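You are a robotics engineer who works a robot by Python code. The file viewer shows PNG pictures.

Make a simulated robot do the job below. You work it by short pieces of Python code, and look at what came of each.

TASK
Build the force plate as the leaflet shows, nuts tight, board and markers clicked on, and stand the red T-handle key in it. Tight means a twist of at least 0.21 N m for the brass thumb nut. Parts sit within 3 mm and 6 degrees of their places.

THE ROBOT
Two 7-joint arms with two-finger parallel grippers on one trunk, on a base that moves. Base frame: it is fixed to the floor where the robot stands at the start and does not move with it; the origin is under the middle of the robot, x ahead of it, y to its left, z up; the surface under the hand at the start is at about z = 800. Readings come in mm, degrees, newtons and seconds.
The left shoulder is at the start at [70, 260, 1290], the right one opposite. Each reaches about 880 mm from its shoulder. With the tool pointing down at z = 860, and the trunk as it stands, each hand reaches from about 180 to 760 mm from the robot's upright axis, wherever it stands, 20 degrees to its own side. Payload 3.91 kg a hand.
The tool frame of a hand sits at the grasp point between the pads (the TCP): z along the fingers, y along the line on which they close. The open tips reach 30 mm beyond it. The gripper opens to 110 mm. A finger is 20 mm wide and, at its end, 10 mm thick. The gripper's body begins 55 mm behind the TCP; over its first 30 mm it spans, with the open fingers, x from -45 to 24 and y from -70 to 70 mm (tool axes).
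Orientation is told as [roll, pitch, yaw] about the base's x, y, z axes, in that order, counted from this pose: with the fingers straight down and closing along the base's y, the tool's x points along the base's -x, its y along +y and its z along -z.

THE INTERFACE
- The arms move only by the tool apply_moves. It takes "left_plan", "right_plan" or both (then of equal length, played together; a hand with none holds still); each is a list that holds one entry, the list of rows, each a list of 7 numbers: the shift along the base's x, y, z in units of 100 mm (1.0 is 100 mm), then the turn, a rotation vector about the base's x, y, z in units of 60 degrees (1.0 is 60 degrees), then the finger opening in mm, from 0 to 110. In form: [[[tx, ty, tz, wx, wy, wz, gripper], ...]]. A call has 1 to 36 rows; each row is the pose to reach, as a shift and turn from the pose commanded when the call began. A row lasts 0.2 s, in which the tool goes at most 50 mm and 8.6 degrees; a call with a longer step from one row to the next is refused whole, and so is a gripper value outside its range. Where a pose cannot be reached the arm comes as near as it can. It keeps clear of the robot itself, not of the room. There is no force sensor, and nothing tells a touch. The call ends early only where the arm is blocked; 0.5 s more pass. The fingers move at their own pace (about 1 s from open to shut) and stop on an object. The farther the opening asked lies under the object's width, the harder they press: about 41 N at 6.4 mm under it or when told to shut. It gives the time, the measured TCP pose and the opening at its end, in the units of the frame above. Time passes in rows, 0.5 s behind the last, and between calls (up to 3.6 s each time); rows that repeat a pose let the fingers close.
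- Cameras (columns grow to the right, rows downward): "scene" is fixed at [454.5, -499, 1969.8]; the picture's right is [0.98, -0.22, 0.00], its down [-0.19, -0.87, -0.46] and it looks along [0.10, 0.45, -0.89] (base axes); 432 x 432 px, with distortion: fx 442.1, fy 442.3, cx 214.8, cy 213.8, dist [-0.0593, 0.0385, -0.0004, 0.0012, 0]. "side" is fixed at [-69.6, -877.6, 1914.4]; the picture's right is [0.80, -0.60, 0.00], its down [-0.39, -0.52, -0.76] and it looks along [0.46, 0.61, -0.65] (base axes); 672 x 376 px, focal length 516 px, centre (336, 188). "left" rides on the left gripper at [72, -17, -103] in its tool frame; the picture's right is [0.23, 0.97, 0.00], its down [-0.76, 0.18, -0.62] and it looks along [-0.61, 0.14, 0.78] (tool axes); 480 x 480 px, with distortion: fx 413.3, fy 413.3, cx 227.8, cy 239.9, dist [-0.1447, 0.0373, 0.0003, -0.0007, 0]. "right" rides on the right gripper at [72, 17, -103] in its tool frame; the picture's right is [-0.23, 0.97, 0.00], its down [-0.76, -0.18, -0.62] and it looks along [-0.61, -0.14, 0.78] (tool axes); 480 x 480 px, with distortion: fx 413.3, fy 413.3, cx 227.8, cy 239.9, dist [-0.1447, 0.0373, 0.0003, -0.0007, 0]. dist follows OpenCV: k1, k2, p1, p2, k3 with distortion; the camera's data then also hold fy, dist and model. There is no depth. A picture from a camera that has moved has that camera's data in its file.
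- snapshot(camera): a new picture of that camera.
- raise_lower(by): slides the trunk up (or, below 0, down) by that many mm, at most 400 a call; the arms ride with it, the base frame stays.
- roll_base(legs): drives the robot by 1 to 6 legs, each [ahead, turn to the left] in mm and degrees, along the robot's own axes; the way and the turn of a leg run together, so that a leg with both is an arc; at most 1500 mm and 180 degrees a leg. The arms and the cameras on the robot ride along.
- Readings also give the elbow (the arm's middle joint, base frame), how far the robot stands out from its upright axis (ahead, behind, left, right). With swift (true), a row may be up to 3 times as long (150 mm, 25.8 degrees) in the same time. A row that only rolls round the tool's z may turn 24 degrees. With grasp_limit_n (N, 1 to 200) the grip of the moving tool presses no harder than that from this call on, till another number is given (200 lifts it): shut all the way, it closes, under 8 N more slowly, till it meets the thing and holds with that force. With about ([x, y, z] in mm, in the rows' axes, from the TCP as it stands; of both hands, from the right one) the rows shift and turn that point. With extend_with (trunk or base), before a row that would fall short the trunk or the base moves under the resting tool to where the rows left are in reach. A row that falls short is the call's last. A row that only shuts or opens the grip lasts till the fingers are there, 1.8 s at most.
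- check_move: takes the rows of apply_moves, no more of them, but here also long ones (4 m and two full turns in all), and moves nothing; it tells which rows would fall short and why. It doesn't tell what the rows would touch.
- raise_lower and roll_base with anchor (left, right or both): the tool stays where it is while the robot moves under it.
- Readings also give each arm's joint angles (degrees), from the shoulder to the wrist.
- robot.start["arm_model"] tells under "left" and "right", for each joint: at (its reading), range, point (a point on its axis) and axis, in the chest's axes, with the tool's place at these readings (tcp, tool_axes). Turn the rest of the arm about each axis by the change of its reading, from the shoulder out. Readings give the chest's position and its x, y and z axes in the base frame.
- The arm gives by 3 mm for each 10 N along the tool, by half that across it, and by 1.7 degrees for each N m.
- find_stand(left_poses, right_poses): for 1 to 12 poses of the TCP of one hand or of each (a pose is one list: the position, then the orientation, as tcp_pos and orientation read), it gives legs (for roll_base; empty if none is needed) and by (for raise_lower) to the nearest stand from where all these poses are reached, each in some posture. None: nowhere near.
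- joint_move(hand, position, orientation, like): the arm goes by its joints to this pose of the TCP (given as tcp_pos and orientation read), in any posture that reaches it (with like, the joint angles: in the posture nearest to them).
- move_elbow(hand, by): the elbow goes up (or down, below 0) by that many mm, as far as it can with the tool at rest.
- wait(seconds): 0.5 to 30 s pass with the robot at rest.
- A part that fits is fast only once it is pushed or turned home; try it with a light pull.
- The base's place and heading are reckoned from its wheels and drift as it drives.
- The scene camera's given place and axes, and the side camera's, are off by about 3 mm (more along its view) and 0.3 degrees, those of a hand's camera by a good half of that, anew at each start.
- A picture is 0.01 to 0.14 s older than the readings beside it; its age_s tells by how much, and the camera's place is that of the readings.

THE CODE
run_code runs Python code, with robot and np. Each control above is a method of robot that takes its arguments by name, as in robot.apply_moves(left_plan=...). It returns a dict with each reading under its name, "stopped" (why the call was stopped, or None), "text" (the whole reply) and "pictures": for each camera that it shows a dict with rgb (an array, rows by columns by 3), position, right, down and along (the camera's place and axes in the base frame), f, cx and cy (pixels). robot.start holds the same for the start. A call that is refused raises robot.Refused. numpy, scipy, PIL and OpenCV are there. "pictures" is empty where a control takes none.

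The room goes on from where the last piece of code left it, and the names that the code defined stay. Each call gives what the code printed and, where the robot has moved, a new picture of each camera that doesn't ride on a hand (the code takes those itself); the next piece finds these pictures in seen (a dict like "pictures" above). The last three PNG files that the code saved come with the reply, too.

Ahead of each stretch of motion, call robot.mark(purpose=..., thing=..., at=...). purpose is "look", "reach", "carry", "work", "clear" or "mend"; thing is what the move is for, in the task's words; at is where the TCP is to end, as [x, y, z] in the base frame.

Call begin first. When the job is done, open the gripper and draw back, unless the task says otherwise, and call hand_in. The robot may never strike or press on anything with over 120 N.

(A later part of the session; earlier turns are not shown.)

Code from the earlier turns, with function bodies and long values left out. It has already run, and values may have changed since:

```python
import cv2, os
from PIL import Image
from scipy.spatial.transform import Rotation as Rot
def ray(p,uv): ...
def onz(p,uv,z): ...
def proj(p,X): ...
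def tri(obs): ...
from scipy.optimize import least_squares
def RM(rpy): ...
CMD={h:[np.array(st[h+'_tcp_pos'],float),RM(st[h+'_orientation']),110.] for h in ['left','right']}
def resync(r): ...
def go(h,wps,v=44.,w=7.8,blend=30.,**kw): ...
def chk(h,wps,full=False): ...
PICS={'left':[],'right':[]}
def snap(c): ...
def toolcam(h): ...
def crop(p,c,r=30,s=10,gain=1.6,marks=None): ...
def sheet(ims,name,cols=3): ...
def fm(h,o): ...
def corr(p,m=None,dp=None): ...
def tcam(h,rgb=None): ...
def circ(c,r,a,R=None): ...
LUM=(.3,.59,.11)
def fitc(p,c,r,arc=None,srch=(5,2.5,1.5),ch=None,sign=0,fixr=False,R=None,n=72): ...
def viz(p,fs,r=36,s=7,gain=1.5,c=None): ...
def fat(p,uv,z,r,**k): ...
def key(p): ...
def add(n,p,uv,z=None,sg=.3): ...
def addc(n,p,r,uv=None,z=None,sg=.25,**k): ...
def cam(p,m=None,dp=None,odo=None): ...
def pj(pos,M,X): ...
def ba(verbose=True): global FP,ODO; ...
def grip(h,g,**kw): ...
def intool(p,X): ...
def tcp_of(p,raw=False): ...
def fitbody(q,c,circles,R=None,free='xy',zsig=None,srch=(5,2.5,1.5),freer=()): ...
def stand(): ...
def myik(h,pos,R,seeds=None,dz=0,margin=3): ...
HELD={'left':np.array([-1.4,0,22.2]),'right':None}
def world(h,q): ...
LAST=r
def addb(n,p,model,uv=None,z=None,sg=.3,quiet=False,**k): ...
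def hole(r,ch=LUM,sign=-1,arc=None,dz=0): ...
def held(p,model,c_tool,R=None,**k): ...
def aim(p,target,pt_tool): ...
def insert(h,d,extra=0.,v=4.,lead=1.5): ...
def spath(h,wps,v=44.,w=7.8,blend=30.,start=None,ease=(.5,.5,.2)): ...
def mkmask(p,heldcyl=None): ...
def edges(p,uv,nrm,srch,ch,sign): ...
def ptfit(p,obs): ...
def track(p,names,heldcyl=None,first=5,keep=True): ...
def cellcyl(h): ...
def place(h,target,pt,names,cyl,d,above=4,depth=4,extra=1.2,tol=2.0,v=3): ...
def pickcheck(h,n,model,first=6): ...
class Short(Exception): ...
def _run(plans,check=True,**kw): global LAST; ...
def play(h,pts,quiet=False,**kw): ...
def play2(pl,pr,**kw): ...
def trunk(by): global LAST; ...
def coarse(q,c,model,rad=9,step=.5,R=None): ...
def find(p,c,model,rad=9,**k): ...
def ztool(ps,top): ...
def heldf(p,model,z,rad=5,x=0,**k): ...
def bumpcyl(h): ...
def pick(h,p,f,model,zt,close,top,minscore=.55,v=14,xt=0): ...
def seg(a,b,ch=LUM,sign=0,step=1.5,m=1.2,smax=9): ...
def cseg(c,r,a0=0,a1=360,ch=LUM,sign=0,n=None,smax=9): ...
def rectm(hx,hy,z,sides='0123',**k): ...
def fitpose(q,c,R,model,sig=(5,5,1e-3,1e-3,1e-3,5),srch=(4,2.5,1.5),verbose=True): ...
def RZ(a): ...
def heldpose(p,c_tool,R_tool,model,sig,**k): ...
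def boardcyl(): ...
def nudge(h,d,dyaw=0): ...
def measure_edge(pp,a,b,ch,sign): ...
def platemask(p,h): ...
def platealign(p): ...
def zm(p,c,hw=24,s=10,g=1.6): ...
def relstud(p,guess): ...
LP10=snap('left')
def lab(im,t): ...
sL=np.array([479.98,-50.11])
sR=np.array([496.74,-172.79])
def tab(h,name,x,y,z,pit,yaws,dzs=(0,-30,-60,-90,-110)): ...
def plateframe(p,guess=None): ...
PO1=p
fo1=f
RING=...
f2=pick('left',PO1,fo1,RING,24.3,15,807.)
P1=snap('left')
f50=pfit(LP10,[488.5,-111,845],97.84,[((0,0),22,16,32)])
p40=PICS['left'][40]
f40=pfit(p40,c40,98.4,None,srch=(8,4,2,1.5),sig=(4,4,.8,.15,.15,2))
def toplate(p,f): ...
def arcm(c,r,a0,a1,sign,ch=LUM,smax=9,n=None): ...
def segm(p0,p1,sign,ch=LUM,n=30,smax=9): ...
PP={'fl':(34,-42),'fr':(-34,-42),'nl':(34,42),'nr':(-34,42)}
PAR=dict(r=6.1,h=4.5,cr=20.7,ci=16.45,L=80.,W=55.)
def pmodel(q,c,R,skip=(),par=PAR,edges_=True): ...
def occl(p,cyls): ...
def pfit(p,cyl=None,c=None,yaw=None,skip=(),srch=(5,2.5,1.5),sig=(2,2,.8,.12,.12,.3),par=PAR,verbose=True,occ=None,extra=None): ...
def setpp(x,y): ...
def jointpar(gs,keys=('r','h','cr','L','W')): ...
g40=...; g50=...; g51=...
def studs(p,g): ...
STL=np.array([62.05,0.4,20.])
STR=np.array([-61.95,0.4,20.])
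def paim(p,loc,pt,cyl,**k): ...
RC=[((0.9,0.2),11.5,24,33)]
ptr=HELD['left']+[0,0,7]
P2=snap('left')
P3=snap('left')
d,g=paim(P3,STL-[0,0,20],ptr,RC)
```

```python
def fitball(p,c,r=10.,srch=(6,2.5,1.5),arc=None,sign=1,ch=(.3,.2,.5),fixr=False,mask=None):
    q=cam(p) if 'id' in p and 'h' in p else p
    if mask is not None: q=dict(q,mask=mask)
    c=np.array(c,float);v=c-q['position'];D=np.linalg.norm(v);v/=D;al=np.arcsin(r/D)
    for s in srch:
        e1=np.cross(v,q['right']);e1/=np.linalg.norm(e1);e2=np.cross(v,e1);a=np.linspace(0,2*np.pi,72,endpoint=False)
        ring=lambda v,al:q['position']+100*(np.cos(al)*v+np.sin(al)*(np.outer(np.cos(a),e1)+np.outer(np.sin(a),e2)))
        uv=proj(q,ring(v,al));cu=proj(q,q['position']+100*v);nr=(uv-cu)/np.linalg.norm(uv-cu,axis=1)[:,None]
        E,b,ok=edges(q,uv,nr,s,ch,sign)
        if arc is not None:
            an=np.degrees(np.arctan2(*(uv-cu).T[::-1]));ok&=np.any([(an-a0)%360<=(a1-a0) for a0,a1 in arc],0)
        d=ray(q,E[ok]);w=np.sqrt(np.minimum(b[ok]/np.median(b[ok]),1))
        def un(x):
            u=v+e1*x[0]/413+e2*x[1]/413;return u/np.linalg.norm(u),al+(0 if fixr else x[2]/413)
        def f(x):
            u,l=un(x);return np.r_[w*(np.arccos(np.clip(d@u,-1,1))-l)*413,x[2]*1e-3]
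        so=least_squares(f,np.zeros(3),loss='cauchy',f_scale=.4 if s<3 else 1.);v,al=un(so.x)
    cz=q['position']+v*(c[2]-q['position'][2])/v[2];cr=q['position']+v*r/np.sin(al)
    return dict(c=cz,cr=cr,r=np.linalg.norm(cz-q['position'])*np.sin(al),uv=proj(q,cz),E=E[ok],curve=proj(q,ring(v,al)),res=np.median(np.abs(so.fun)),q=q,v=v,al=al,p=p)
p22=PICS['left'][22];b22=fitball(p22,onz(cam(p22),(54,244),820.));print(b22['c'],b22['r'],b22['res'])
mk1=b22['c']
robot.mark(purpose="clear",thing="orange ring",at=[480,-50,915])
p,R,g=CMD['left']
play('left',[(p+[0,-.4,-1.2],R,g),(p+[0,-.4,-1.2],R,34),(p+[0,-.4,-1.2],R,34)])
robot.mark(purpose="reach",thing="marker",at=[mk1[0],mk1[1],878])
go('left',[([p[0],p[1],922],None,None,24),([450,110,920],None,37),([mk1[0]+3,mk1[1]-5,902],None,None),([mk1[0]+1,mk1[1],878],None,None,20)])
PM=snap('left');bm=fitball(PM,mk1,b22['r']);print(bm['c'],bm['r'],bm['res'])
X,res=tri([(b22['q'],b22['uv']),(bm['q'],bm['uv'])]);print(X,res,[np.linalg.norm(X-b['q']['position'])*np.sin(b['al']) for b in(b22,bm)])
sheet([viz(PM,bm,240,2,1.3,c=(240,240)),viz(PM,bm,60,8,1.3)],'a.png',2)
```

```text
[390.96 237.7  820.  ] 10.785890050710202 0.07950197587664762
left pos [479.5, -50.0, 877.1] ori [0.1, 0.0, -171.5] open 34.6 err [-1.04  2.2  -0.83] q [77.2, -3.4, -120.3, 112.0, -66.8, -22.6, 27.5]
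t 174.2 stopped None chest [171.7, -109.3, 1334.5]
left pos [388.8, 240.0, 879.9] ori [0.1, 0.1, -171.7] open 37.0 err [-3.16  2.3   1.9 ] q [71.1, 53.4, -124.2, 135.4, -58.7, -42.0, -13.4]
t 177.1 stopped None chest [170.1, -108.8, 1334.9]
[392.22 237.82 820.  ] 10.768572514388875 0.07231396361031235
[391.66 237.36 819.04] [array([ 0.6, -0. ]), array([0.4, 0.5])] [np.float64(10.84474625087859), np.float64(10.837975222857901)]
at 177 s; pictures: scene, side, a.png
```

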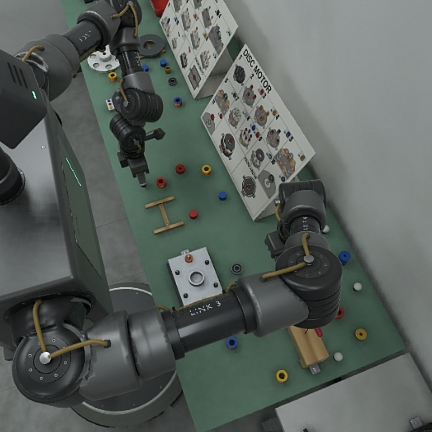

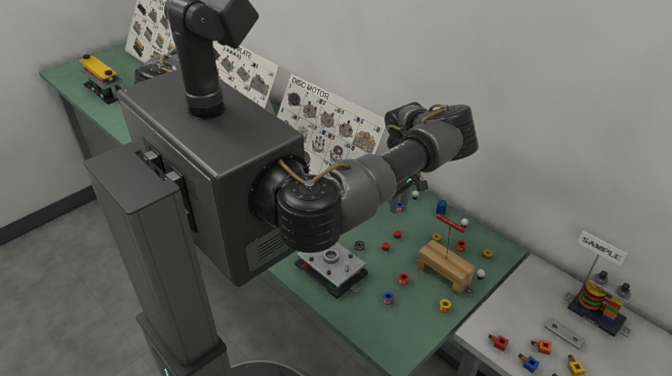

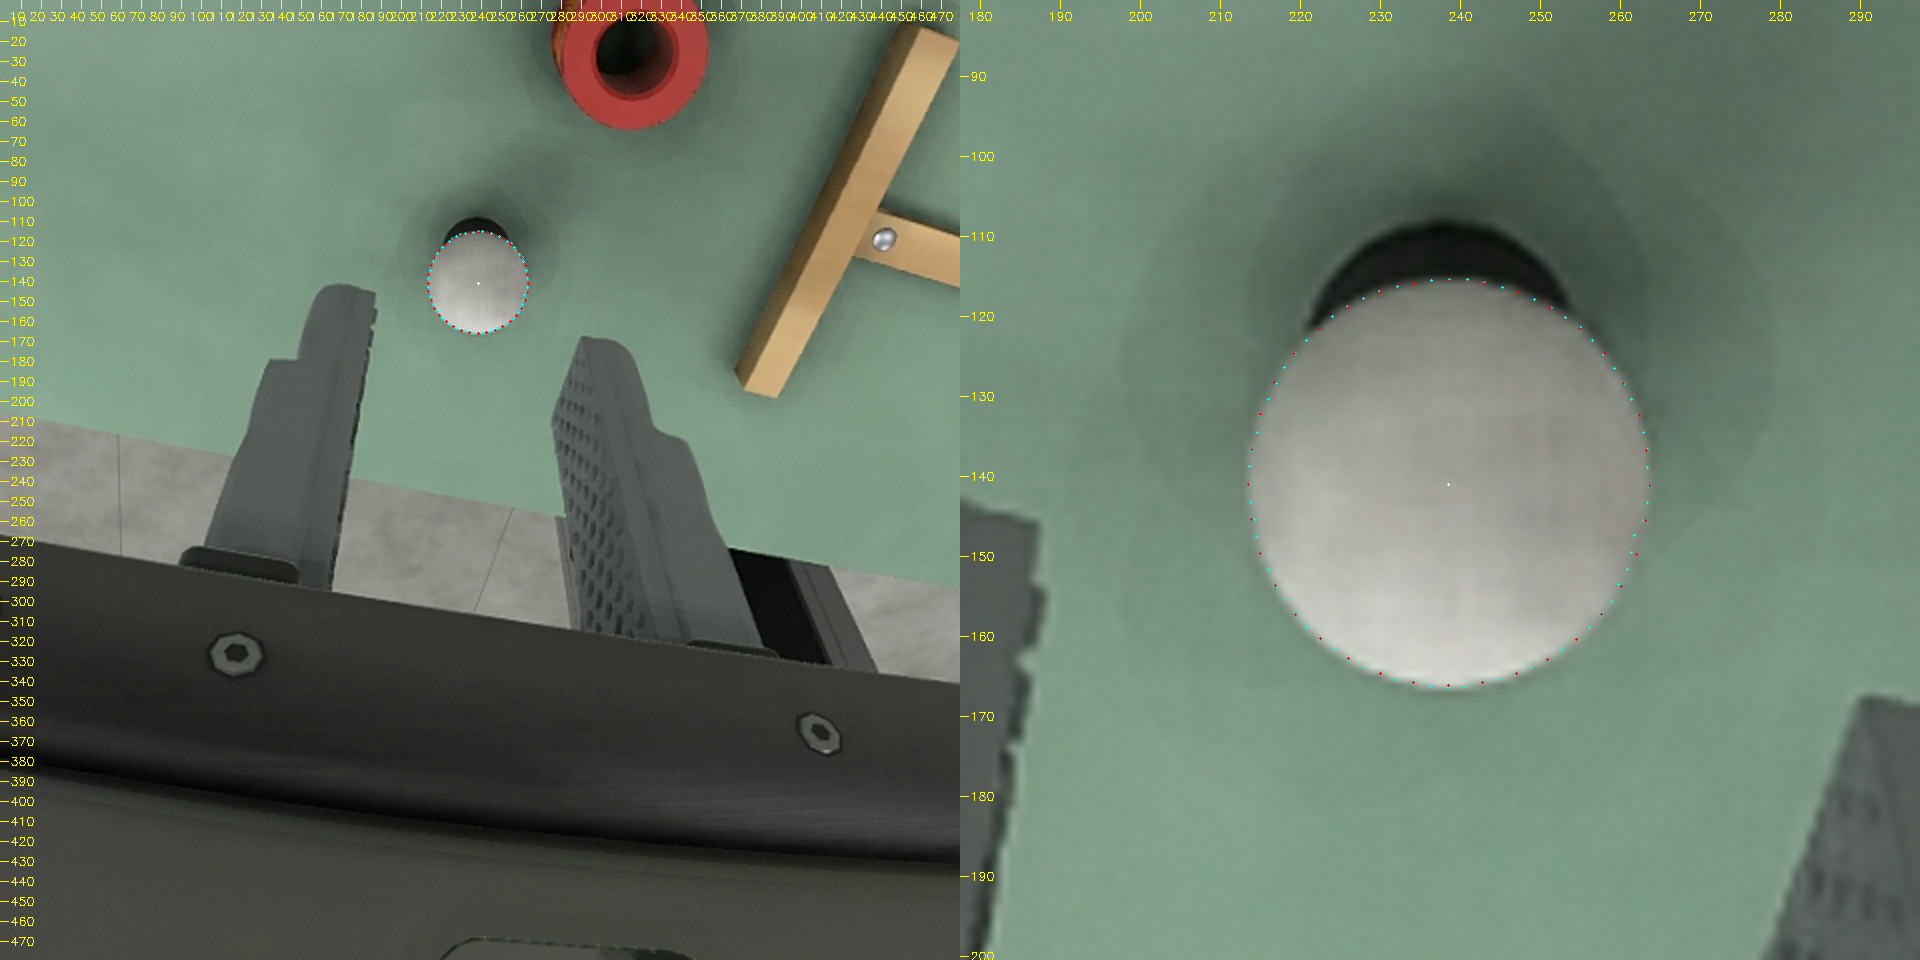

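```python
for p,b in((p22,b22),(PM,bm)):
    q=cam(p);v=proj(q,[*X[:2],800])-b['uv'];an=np.degrees(np.arctan2(v[1],v[0]))%360
    f=fitbody(q,[*X[:2],800],[dict(r=8,dz=0,sign=-1,arc=[(an-62,an+62)])],freer=[(0,'r')],srch=(4,2,1.5))
    # ball height that puts it over the stem
    zs=np.linspace(810,828,181);e=[np.linalg.norm(onz(q,b['uv'],z)[:2]-f['c'][:2]) for z in zs];i=np.argmin(e);Xb=onz(q,b['uv'],zs[i])
    print(f['c'],f['circles'][0]['r'],f['res'],'ball z',zs[i],e[i],'r',np.linalg.norm(Xb-q['position'])*np.sin(b['al']))
```

```text
[391.68 237.05 800.  ] 7.803091545079111 [(0.01, 0.05)] ball z 819.0 0.06532834890006183 r 10.853969919272407
[391.77 237.48 800.  ] 7.876643322944209 [(-0.0, 0.04)] ball z 818.8 0.11022938035200595 r 10.847029905996758
at 177 s; pictures: none, as the robot has not moved
```

```python
BR=10.85;BH=19.
def ballat(p,c,z=819.,**k):
    b=fitball(p,[c[0],c[1],z],BR,mask=mkmask(p),**k);b['tool']=intool(p,b['c']);print('ball',b['c'],'r %.2f res %.2f'%(b['r'],b['res']),'tool',b['tool']);return b
robot.mark(purpose="reach",thing="marker",at=[391.7,237.4,840])
b=ballat(PM,X);d=aim(PM,b['c']+[0,0,10],[0,0,21])
go('left',[(CMD['left'][0]+d,None,None,14)])
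p1=snap('left');b=ballat(p1,b['c']);d=aim(p1,b['c'],[0,0,21])
insert('left',d,0,v=5,lead=3)
p2=snap('left');b2=ballat(p2,b['c'])
sheet([viz(p1,b,60,6,1.3),viz(p2,b2,60,6,1.3)],'a.png',2)
```

```text
ball [391.8  237.62 819.  ] r 10.83 res 0.07 tool [ 1.87  2.31 60.96]
to go [  2.26  -2.12 -29.95] tilt [0.17 0.08]
left pos [393.5, 236.0, 846.5] ori [0.1, 0.1, -171.7] open 37.0 err [-0.72  0.42 -1.55] q [65.7, 52.4, -122.8, 129.2, -53.5, -42.9, -20.2]
t 178.3 stopped None chest [170.4, -109.1, 1334.9]
ball [391.59 238.24 819.  ] r 10.90 res 0.14 tool [-1.53 -1.59 28.2 ]
to go [-1.73  1.35 -7.2 ] tilt [0.05 0.09]
left pos [391.6, 238.0, 841.3] ori [0.0, 0.1, -171.7] open 37.0 err [-0.89  1.07  0.45] q [64.6, 52.8, -122.6, 128.2, -52.2, -43.1, -22.0]
t 179.1 stopped None chest [170.3, -109.0, 1334.9]
ball [390.41 238.22 819.  ] r 10.94 res 0.11 tool [-0.41  0.55 22.81]
at 179 s; pictures: scene, side, a.png
```

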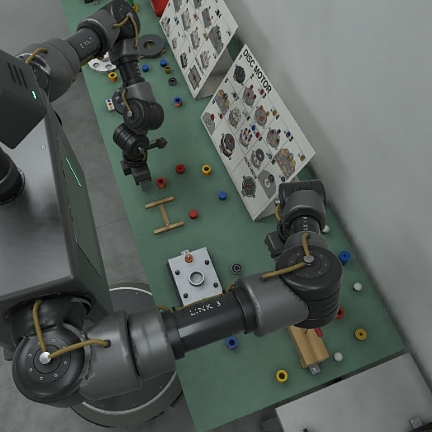

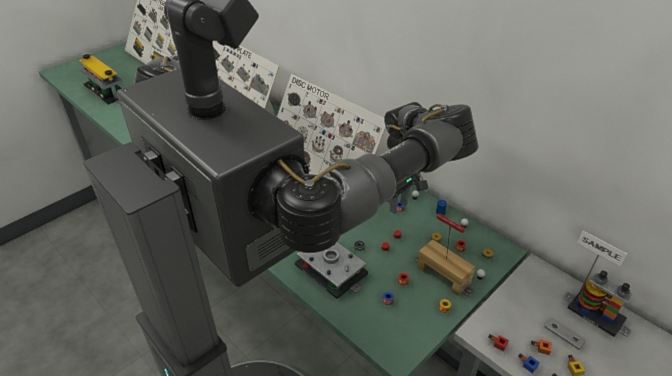

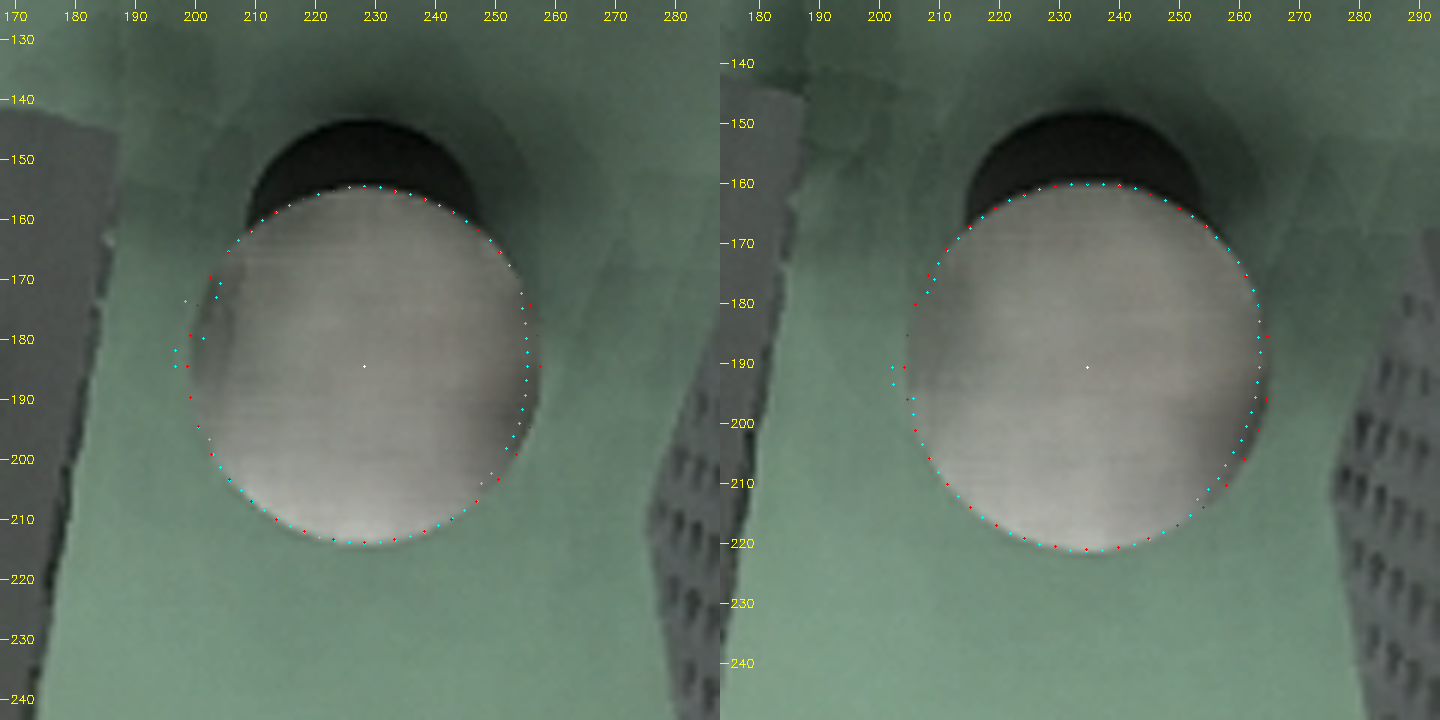

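```python
def marker_in_tool(p,cguess,z=None):
    """ball centre and stem foot in the tool frame"""
    q=cam(p);t,Rt=tcp_of(p);m=mkmask(p)
    b=fitball(p,t+Rt@np.array(cguess),BR,mask=m,srch=(4,2.5,1.5),arc=[(235,305),(50,130)])
    c=b['c'] if z is None else onz(q,b['uv'],z)
    foot=c-[0,0,BH];v=proj(q,foot)-b['uv'];an=np.degrees(np.arctan2(v[1],v[0]))%360
    f=fitbody(dict(q,mask=m),foot,[dict(r=7.85,dz=0,sign=-1,arc=[(an-65,an+65)])],srch=(4,2,1.5))
    print('ball tool',intool(p,c),'by radius',intool(p,b['cr']),'foot tool',intool(p,f['c']),'lean mm',f['c']-foot,f['res'])
    return intool(p,c),intool(p,f['c']),[b,f]
grip('left',14)
p3=snap('left');zb=ztool([p2,p3],819.);print(zb)
MB,MF,fs=marker_in_tool(p3,[0,0.3,zb])
Image.fromarray(viz(p3,fs,60,6,1.4)).save('a.png')
print(LAST['text'][-700:])
Rp=RM((0,-20,98));print(Rp)
o2=np.array([810.8,11.6,807.]);T2=o2-Rp@np.array([3.6,0,26.0]);print(T2)
for dz in(-80,-90,-100): print(dz,myik('right',T2,Rp,dz=dz),myik('right',T2+[0,0,32],Rp,dz=dz),myik('right',np.r_[sR,852]-Rp@np.array([3.6,0,26.0]),Rp,dz=dz),myik('right',np.r_[sR,910]-Rp@np.array([3.6,0,26.0]),Rp,dz=dz))
```

```text
left pos [391.8, 238.1, 841.2] ori [0.0, 0.1, -171.7] open 20.1 err [-0.69  1.17  0.35] q [64.6, 52.8, -122.6, 128.1, -52.1, -43.1, -22.1]
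t 179.6 stopped None chest [170.3, -109.0, 1334.9]
22.50646223898093
ball tool [-0.64  0.14 22.51] by radius [ 0.06 -0.04 21.34] foot tool [-0.63  0.24 41.51] lean mm [ 0.06 -0.12  0.  ] [(0.0, 0.07)]
s: [391.8, 238.1, 841.2]
left_orientation: [0.0, 0.1, -171.7]
left_opening: 20.1
left_joint angles: [64.6, 52.8, -122.6, 128.1, -52.1, -43.1, -22.1]
left_elbow: [406.2, 460.2, 1214.5]
right_tcp_pos: [719.6, -122.2, 945.2]
right_orientation: [-0.2, 0.0, 97.4]
right_opening: 35.8
right_joint angles: [89.0, 3.0, -117.2, 77.5, -63.0, 4.5, 73.5]
right_elbow: [641.7, -319.3, 1315.5]
left joints allow a turn about the tool's z of: [150.0, -190.0]
trunk travel left (down, up): [-846.0, 94.0]
robot x, y, heading: [167.6, -108.9, 5.0]
stands out: [602.0, 284.0, 623.0, 331.0]
chest position: [170.3, -109.0, 1334.9]
chest axes: [[0.996, 0.0898, -0.0001], [-0.0898, 0.996, -0.0002], [0.0001, 0.0002, 1.0]]
[[ 0.13 -0.99 -0.05]
 [-0.93 -0.14  0.34]
 [-0.34  0.   -0.94]]
[811.57   6.14 832.66]
-80 (array([  76.,  -20., -144.,   18.,  -30.,   48.,   72.]), 0.1) (array([  80.,  -19., -132.,   20.,  -44.,   44.,   60.]), 0.0) (array([  79.,   27., -111.,  133.,  -56.,  -27.,   93.]), 0.0) (array([  87.,   26., -106.,  140.,  -61.,  -21.,  104.]), 0.0)
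-90 (array([  77.,  -20., -140.,   18.,  -36.,   47.,   67.]), 0.0) (array([  82.,  -18., -129.,   22.,  -46.,   42.,   59.]), 0.0) (array([  81.,   26., -110.,  135.,  -57.,  -26.,   95.]), 0.0) (array([  89.,   26., -105.,  141.,  -61.,  -20.,  106.]), 0.0)
-100 (array([  78.,  -20., -136.,   18.,  -40.,   46.,   63.]), 0.0) (array([  83.,  -17., -127.,   25.,  -48.,   40.,   58.]), 0.0) (array([  82.,   26., -109.,  136.,  -58.,  -25.,   97.]), 0.0) (array([ 108.,   16., -133.,  141.,  -31.,  -21.,  103.]), 0.1)
at 180 s; pictures: scene, side, a.png
```

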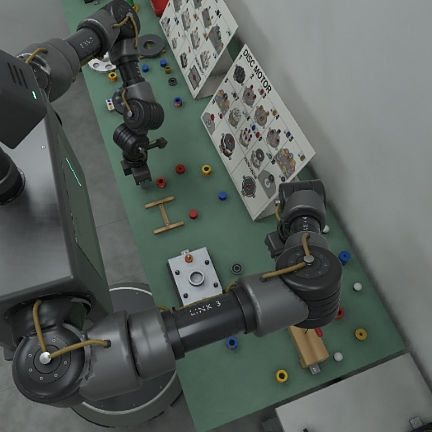

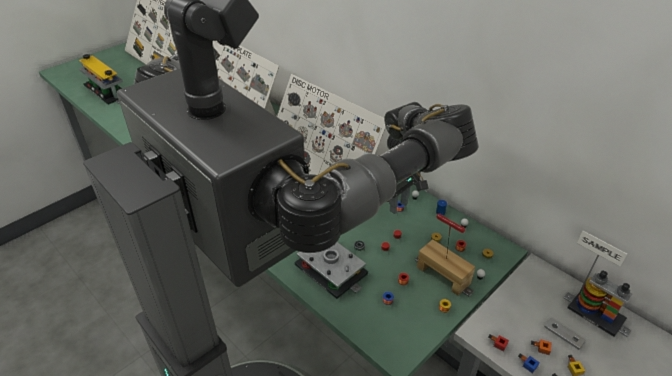

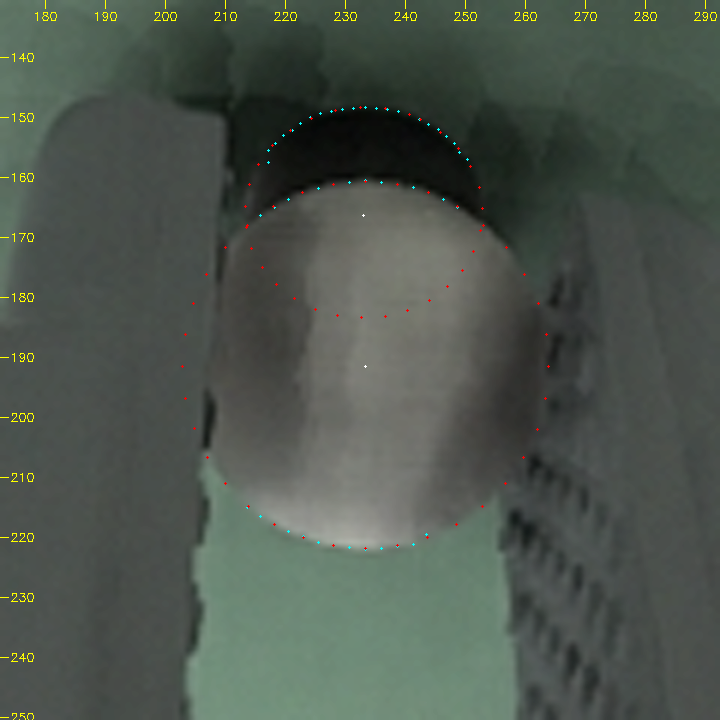

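```python
HELD['left']=np.array([-0.4,0.15,22.1]);MKL=dict(ball=np.array([-0.4,0.1,22.1]),foot=np.array([-0.4,0.2,41.1]))
robot.mark(purpose="reach",thing="orange ring",at=[811.5,6,865])
c=CMD['left'][0]
pl=spath('left',[(c+[2,0,50],None,None,30),([470,232,950],None,None),([515,230,990],None,None)])
pr=spath('right',[([775,-60,958],RM((0,-12,98)),None,26),(T2+[0,-3,32+88],Rp,38,20)])
play2(pl,pr)
trunk(-88)
PO2=snap('right');fo2=find(PO2,o2,RING,rad=7)
sheet([viz(PO2,fo2,240,2,1.2,c=(240,240)),viz(PO2,fo2,60,8,1.2)],'a.png',2)
```

```text
left pos [512.5, 233.3, 986.9] ori [0.0, 0.1, -171.7] open 19.6 err [-2.5  3.3 -3.1] q [93.8, 48.6, -117.1, 131.6, -69.9, -14.0, -6.9]
right pos [811.2, 4.1, 952.3] ori [0.0, -19.9, 98.1] open 37.8 err [-0.37  0.96 -0.36] q [81.6, -17.5, -127.7, 23.5, -47.4, 40.2, 57.4]
t 182.1 stopped None chest [170.2, -108.7, 1335.1]
left pos [512.8, 232.7, 900.3] ori [0.0, 0.1, -171.7] open 19.6 err [-2.2  2.7 -1.7] q [94.1, 48.4, -118.0, 131.6, -69.1, -14.2, -6.9]
right pos [811.3, 3.2, 867.0] ori [0.0, -19.9, 98.1] open 37.8 err [-0.27  0.06  2.34] q [81.7, -17.5, -128.1, 23.7, -46.9, 40.4, 58.0]
t 183.8 stopped None chest [169.1, -109.4, 1248.6]
found [809.31  13.55 807.  ] score 1.00 [(4.75, 0.0), (10.85, 0.0), (11.1, 0.0)] [(-0.22, 0.39), (0.06, 0.16), (-0.04, 0.11)] tool [11.27 -0.06 59.68]
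at 184 s; pictures: scene, side, a.png
```

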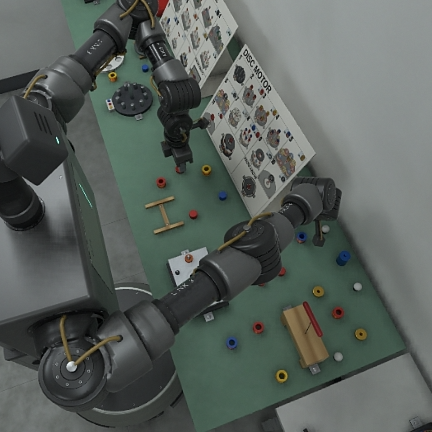

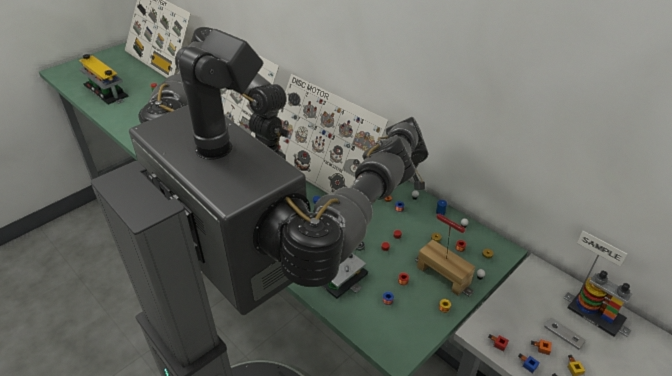

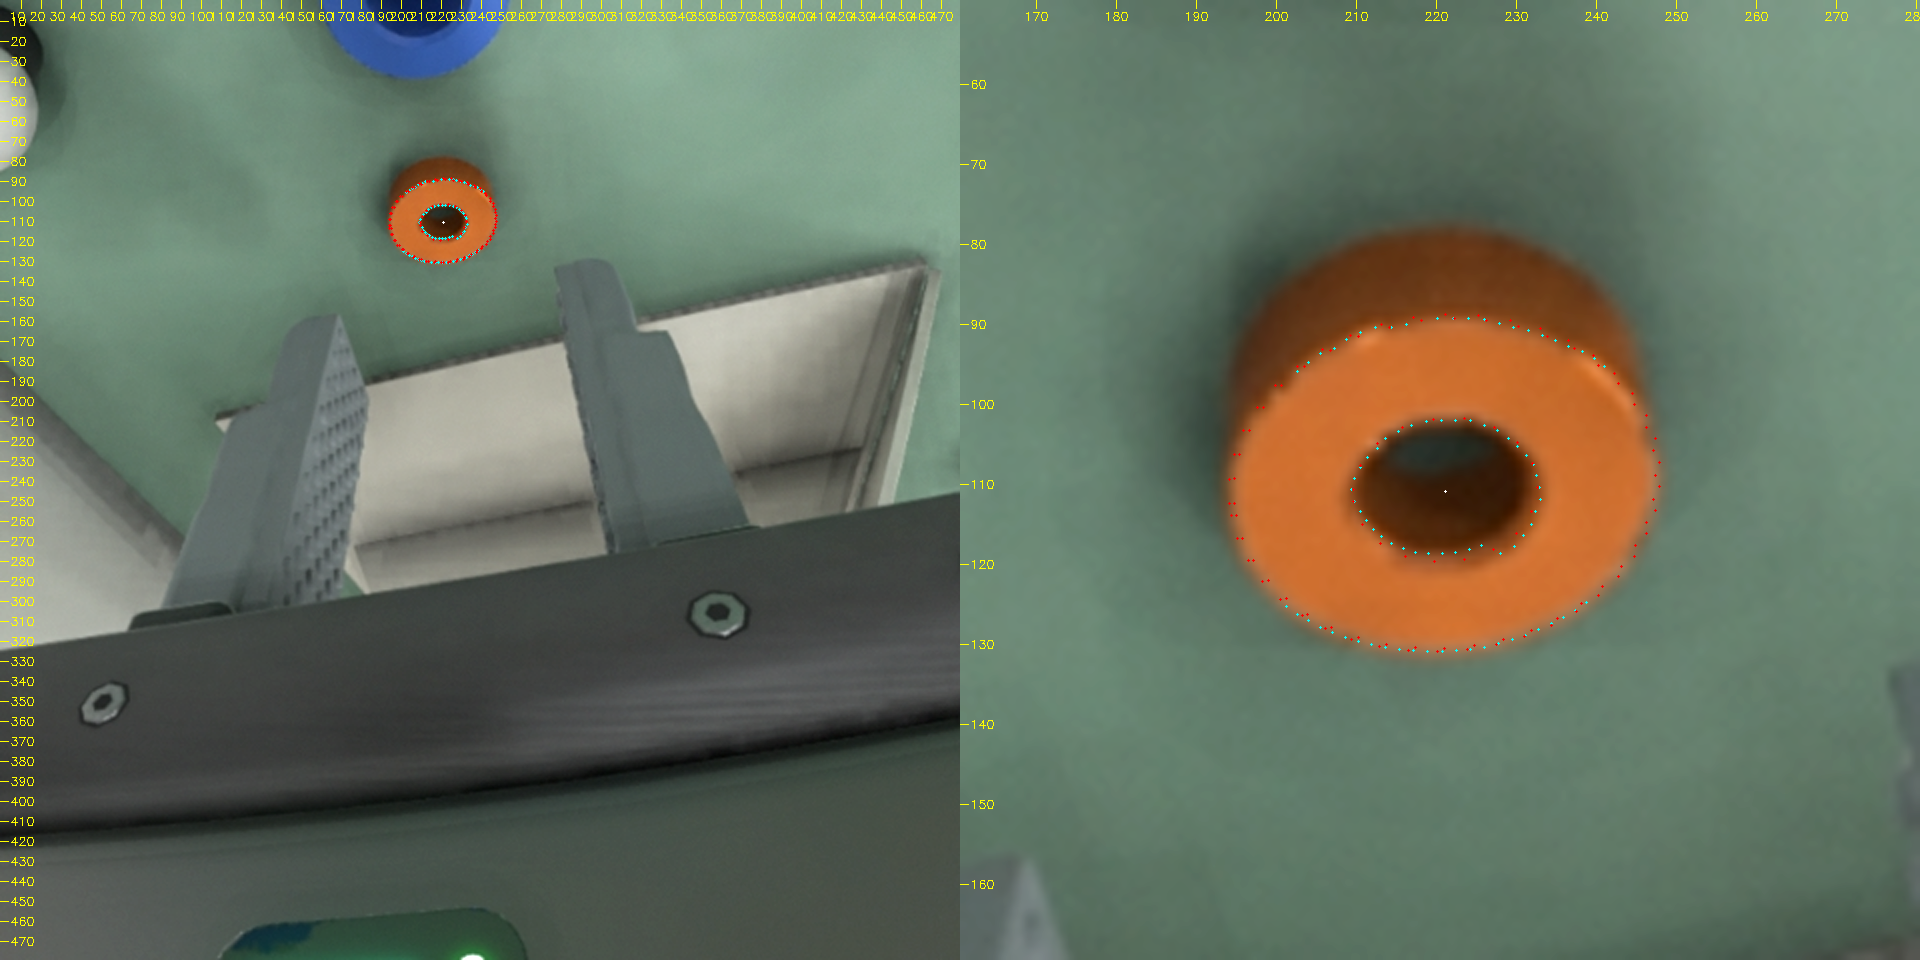

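```python
robot.mark(purpose="reach",thing="orange ring",at=[810,8,833])
d=aim(PO2,fo2['c'],[3.6,0,26.0])
go('right',[(CMD['right'][0]+d,None,None,14)])
p1=snap('right');f1=find(p1,fo2['c'],RING,rad=5)
t,Rt=tcp_of(p1);print('low corner',t+Rt@np.array([9.6,0,30.5]))
X,res=tri([(cam(PO2),fo2['uv']),(cam(p1),f1['uv']),(cam(PICS['right'][16]),(37.3,212.7))]);print(X,res)
Image.fromarray(viz(p1,f1,90,5,1.3)).save('a.png')
```

```text
to go [ -0.37   4.17 -34.29] tilt [ -0.29 -19.78]
right pos [809.4, 7.8, 831.2] ori [0.0, -20.0, 98.1] open 37.8 err [-1.8   0.49  0.83] q [77.7, -19.5, -141.8, 20.5, -32.3, 46.8, 70.6]
t 185.2 stopped None chest [169.5, -109.1, 1248.8]
found [809.08  13.09 807.  ] score 0.99 [(4.75, 0.0), (10.85, 0.0), (11.1, 0.0)] [(-0.32, 0.54), (0.35, 0.37), (0.16, 0.2)] tool [ 3.26  0.27 25.64]
low corner [809.98   8.85 800.28]
[809.12   9.84 810.22] [array([ 0.2, -1.9]), array([-0.2,  0.7]), array([-0.1,  1. ])]
at 185 s; pictures: scene, side, a.png
```

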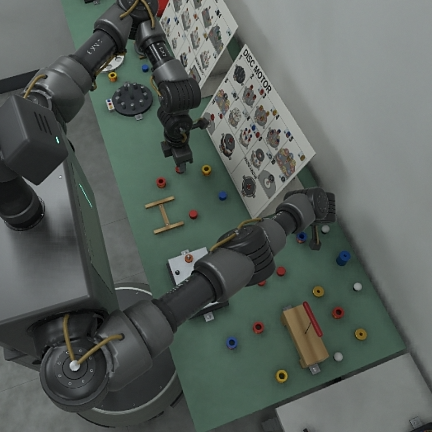

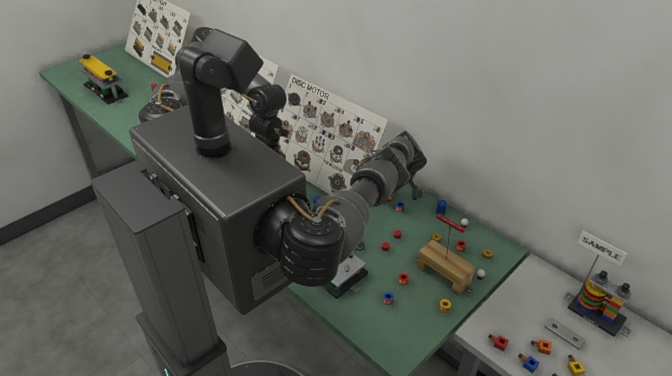

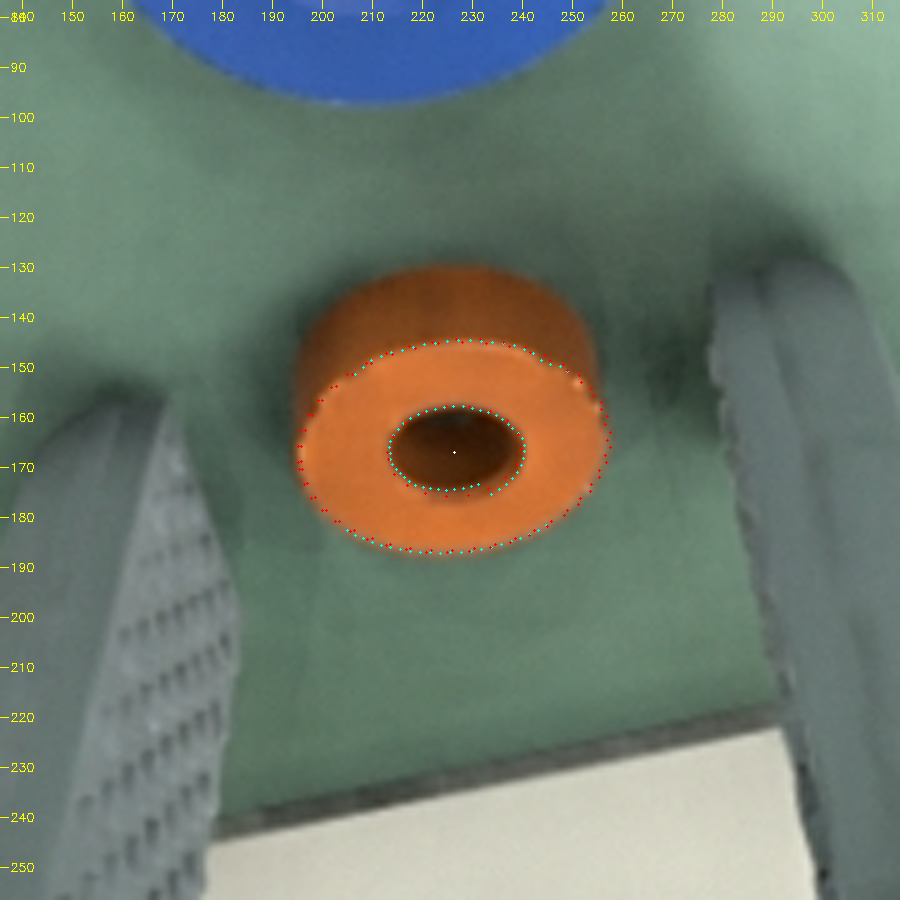

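```python
def ringfit(p,c,arcs=((235,305),(50,130),(240,300))):
    M=[dict(r=4.75,dz=0,ch=LUM,sign=-1,arc=[(190,350)]),dict(r=10.85,dz=0,ch=LUM,sign=1,arc=[arcs[0]]),dict(r=11.0,dz=0,ch=(1,0,-1),sign=1,arc=[arcs[1]]),dict(r=11,dz=-7.5,ch=(1,0,-1),sign=1,arc=[arcs[2]])]
    return fitbody(cam(p),c,M,freer=[(3,'dz')],srch=(2.5,1.5))
for p,c in((PO1,fo1['c']),(f2['p'],f2['c']),(PO2,fo2['c']),(p1,f1['c'])):
    f=ringfit(p,c);print(f['c'],f['circles'][3]['dz'],f['res'])
    g=fitbody(cam(p),f['c'],[dict(r=11,dz=0,ch=(1,0,-1),sign=1,arc=[(0,180)]),dict(r=11,dz=f['circles'][3]['dz'],ch=(1,0,-1),sign=1,arc=[(190,350)])],free='xyz',srch=(2.5,1.5));print('   z by size',g['c'],g['res'])
grip('right',15)
p2=snap('right');f=ringfit(p2,f1['c']);print(f['c'],f['circles'][3]['dz'],f['res'],intool(p2,f['c']))
Image.fromarray(viz(p2,f,90,5,1.3)).save('a.png')
```

```text
[351.51 450.03 807.  ] -7.304413217099129 [(0.13, 0.18), (0.03, 0.16), (0.08, 0.08), (0.01, 0.03)]
   z by size [351.48 450.   806.98] [(0.01, 0.05), (-0.01, 0.11)]
[350.64 448.87 807.02] -7.381155701113532 [(-0.09, 0.22), (0.09, 0.23), (0.08, 0.16), (0.0, 0.11)]
   z by size [350.58 448.94 806.98] [(-0.03, 0.18), (-0.03, 0.11)]
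[809.38  13.61 807.  ] -7.221045472491332 [(-0.11, 0.14), (0.21, 0.21), (0.03, 0.05), (0.01, 0.06)]
   z by size [809.45  13.78 806.82] [(0.02, 0.05), (0.0, 0.08)]
[809.21  13.16 807.  ] -7.392667421861082 [(-0.02, 0.11), (0.61, 0.61), (0.2, 0.2), (-0.02, 0.07)]
   z by size [809.27  13.15 807.03] [(-0.04, 0.1), (0.01, 0.07)]
right pos [809.6, 7.5, 831.2] ori [0.0, -20.0, 98.0] open 20.6 err [-1.6   0.19  0.83] q [77.6, -19.6, -142.1, 20.2, -32.2, 47.1, 70.8]
t 186.1 stopped None chest [169.3, -109.2, 1248.7]
[809.45  13.3  807.  ] -7.479158271930249 [(-0.03, 0.09), (0.76, 0.76), (0.14, 0.14), (-0.04, 0.11)] [ 2.79  0.03 25.88]
at 186 s; pictures: scene, side, a.png
```

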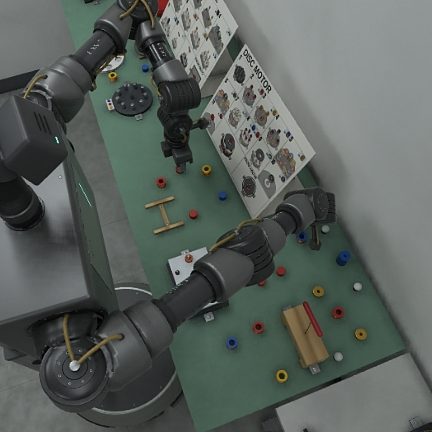

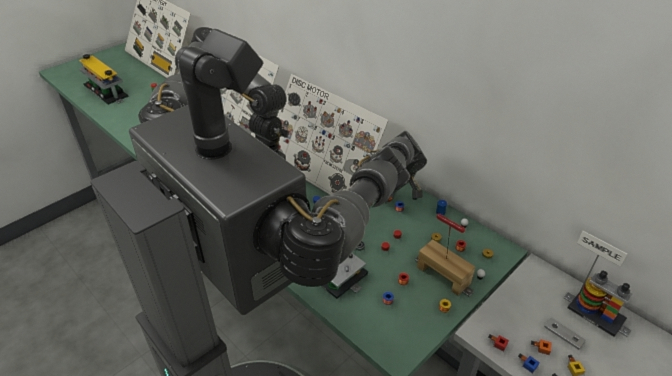

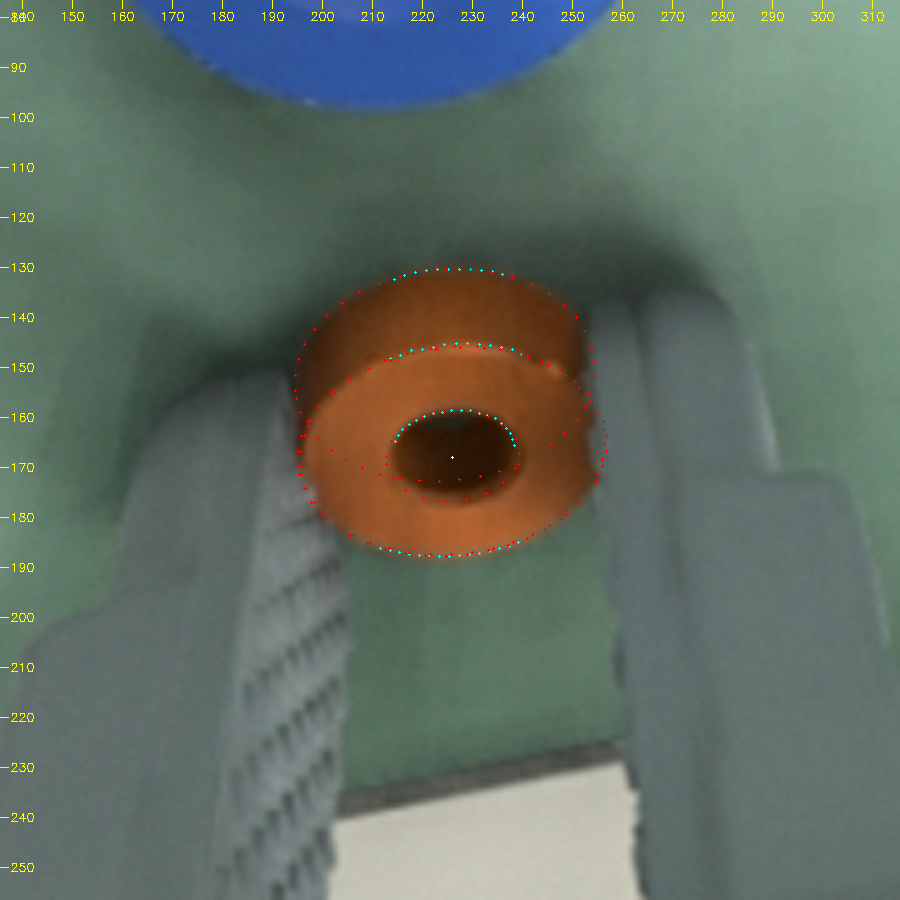

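```python
t,Rt=tcp_of(p2);UPT=Rt.T@np.array([0,0,1.]);RTOP=np.array([2.8,0.05,25.9]);ptr=RTOP-7.7*UPT;print(ptr)
for yaw in(130,150,170,188):
    Rq=RM((0,-20,yaw));print(yaw,[myik('right',np.r_[sR,z]-Rq@ptr,Rq) for z in(845,890,915)])
Rq=RM((0,-20,172));hov=np.r_[sR,865+22]-Rq@ptr
robot.mark(purpose="carry",thing="orange ring",at=list(np.round(np.r_[sR,845]-Rq@ptr)))
c=CMD['right'][0]
go('right',[(c+[-6,-8,55],None,None,26),([690,-55,925],RM((0,-20,108)),None),([570,-115,942],RM((0,-20,148)),None),(hov+[2,2,20],Rq,None),(hov,Rq,None,16)])
def ringmask(p,top,up,r,h):
    t=tcam(p['h']);e1=np.cross(up,[0,1,0]);e1/=np.linalg.norm(e1);e2=np.cross(up,e1);a=np.linspace(0,6.283,40)
    X=np.vstack([top-up*z+r*(np.outer(np.cos(a),e1)+np.outer(np.sin(a),e2)) for z in(0,h)]);m=np.zeros((480,480),np.uint8)
    cv2.fillConvexPoly(m,cv2.convexHull(np.round(proj(t,X)).astype(np.int32)),1);return cv2.dilate(m,np.ones((5,5),np.uint8))
OCC=[(*sL,4.5,850,865),(*sR,4.5,850,865),(*sL,11.3,845,853)]
P4=snap('right');em=ringmask(P4,RTOP,UPT,11.3,8);d,g=paim(P4,STR,ptr,None,extra=em)
Image.fromarray(viz(P4,g,240,2,1.2,c=(240,240))).save('a.png')
sheet(studs(P4,g),'b.png',2)
```

```text
[ 5.41  0.08 33.15]
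130 [(array([  96.,   18., -131.,  127.,  -36.,   -9.,   63.]), 0.0), (array([ 102.,   19., -128.,  132.,  -37.,   -5.,   67.]), 0.0), (array([ 105.,   19., -126.,  134.,  -38.,   -3.,   70.]), 0.0)]
150 [(array([ 100.,   11., -136.,  123.,  -32.,    0.,   46.]), 0.0), (array([ 106.,   12., -133.,  127.,  -33.,    4.,   50.]), 0.0), (array([ 110.,   13., -132.,  129.,  -34.,    6.,   52.]), 0.0)]
170 [(array([ 103.,    5., -139.,  120.,  -32.,    7.,   30.]), 0.0), (array([ 109.,    5., -137.,  124.,  -31.,   11.,   33.]), 0.0), (array([ 113.,    6., -136.,  126.,  -31.,   14.,   35.]), 0.0)]
188 [(array([ 104.,   -2., -141.,  117.,  -32.,   12.,   16.]), 0.0), (array([ 112.,   -1., -140.,  122.,  -30.,   16.,   19.]), 0.0), (array([ 116.,   -1., -139.,  123.,  -29.,   18.,   20.]), 0.0)]
right pos [501.3, -174.6, 922.0] ori [0.1, -19.7, 172.2] open 20.6 err [-1.65 -1.02  2.  ] q [100.6, 11.9, -122.5, 123.8, -49.1, 9.8, 30.1]
t 190.0 stopped None chest [170.2, -109.4, 1247.8]
pose [ 488.33 -110.44  845.38] yaw 97.79 x [ 1.07  0.37  0.38 -0.01  0.   -0.11] res [0.07, -0.22, -0.31, -0.03, -0.17, -0.54, -0.53, 0.04, 0.04]
to go [  0.97   0.53 -24.52] tilt [ -0.17 -19.66]
1 stud in plate [61.45  0.1  20.  ] [(0.14, 0.14), (0.23, 0.23)]
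-1 stud in plate [-62.4   0.2  20. ] [(-0.28, 0.43), (-0.19, 0.19)]
at 190 s; pictures: scene, side, a.png, b.png
```

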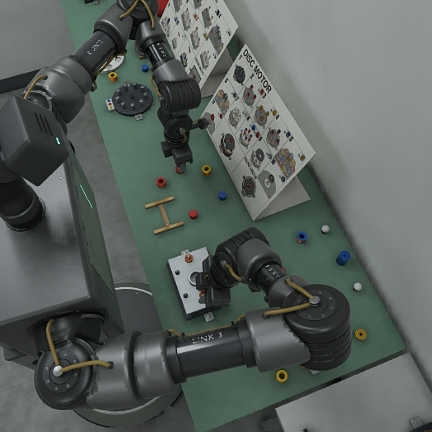

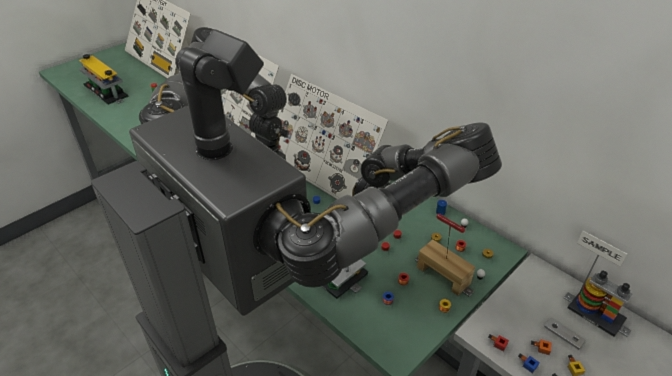

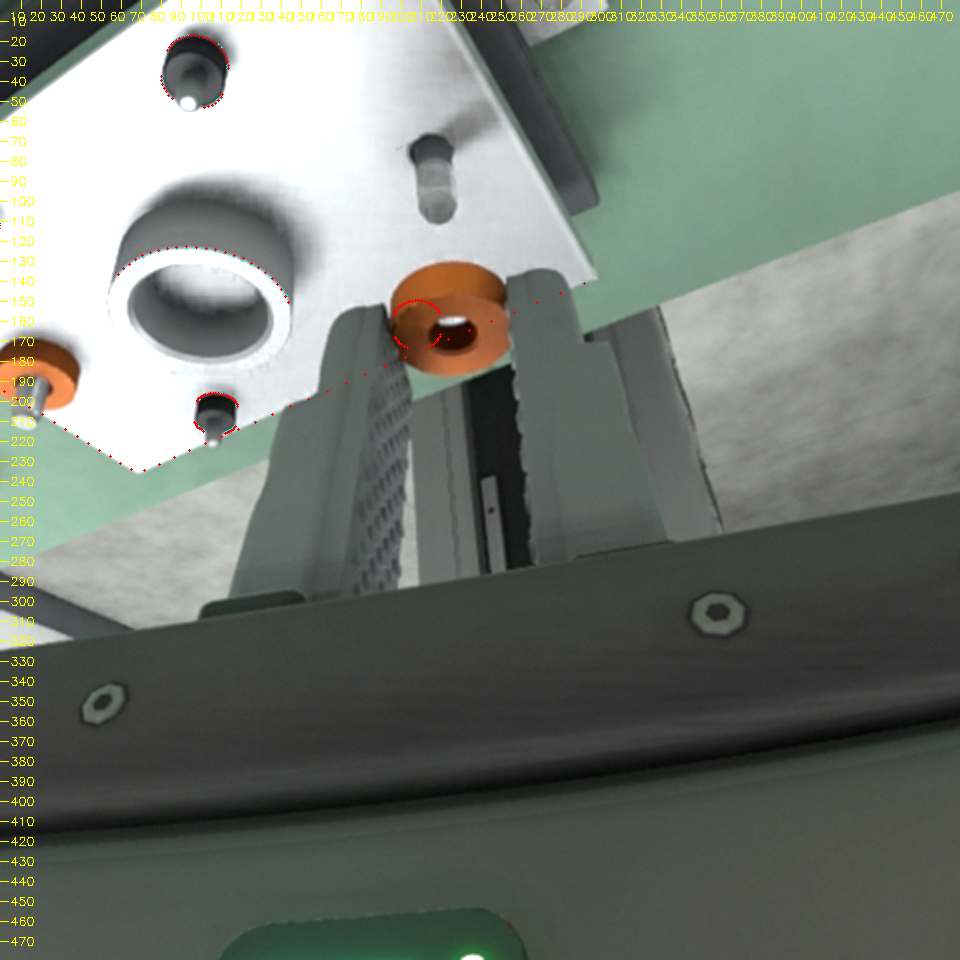

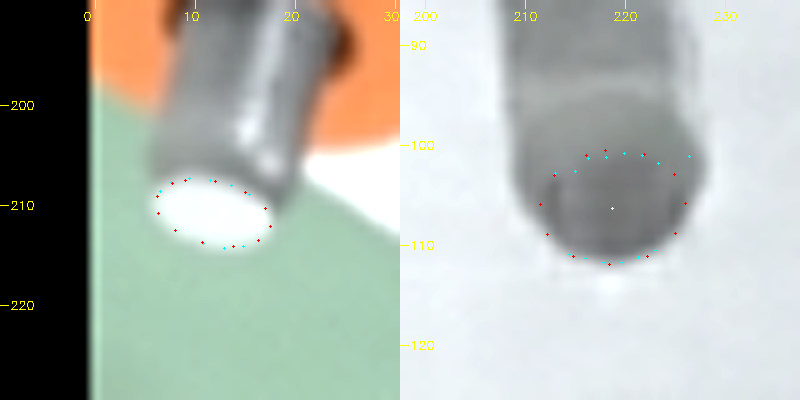

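```python
STR=np.array([-62.35,0.25,20.])
d,g=paim(P4,STR+[0,0,2.5],ptr,None,extra=em)
go('right',[(CMD['right'][0]+d,None,None,12)])
P5=snap('right');d,g=paim(P5,STR,ptr,None,extra=em)
ims=[viz(P5,g,240,2,1.1,c=(240,240))]
if np.linalg.norm(d[:2])<2.2 and d[2]<-0.8:
    insert('right',d+[0,0,-20],-0.3,v=4.5,lead=1.2)
    P6=snap('right');d,g=paim(P6,STR-[0,0,20],ptr,None,extra=em);ims.append(viz(P6,g,240,2,1.1,c=(240,240)))
sheet(ims,'a.png',2)
```

```text
pose [ 488.33 -110.44  845.38] yaw 97.79 x [ 1.07  0.37  0.38 -0.01  0.   -0.11] res [0.07, -0.22, -0.31, -0.03, -0.17, -0.54, -0.53, 0.04, 0.04]
to go [  1.18   0.16 -22.02] tilt [ -0.17 -19.66]
right pos [504.3, -173.4, 900.3] ori [0.1, -19.7, 172.1] open 20.6 err [0.18 0.02 2.33] q [97.6, 11.3, -123.9, 121.4, -48.9, 7.9, 28.0]
t 191.2 stopped None chest [170.2, -109.3, 1247.8]
pose [ 488.13 -111.07  845.91] yaw 97.83 x [ 0.47  0.66  0.91 -0.02 -0.   -0.07] res [0.04, -0.16, -0.21, 0.02, -0.22, -0.36, -0.18, -0.74, 0.1, 0.04]
to go [-0.53 -0.71 -1.67] tilt [ -0.17 -19.6 ]
right pos [502.5, -173.5, 877.8] ori [0.1, -19.8, 172.1] open 20.6 err [-1.1   0.63  1.2 ] q [94.8, 11.0, -125.1, 119.4, -48.6, 6.2, 26.0]
t 192.7 stopped None chest [170.1, -109.3, 1247.8]
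pose [ 487.97 -112.25  845.64] yaw 97.80 x [-0.67  0.98  0.64 -0.01 -0.01 -0.1 ] res [0.07, -0.25, -0.31, -0.26, -0.22, -0.27, 0.03, -0.41, -1.01, 0.01, -0.19]
to go [ 0.04  0.22 -0.56] tilt [ -0.21 -19.75]
at 193 s; pictures: scene, side, a.png
```

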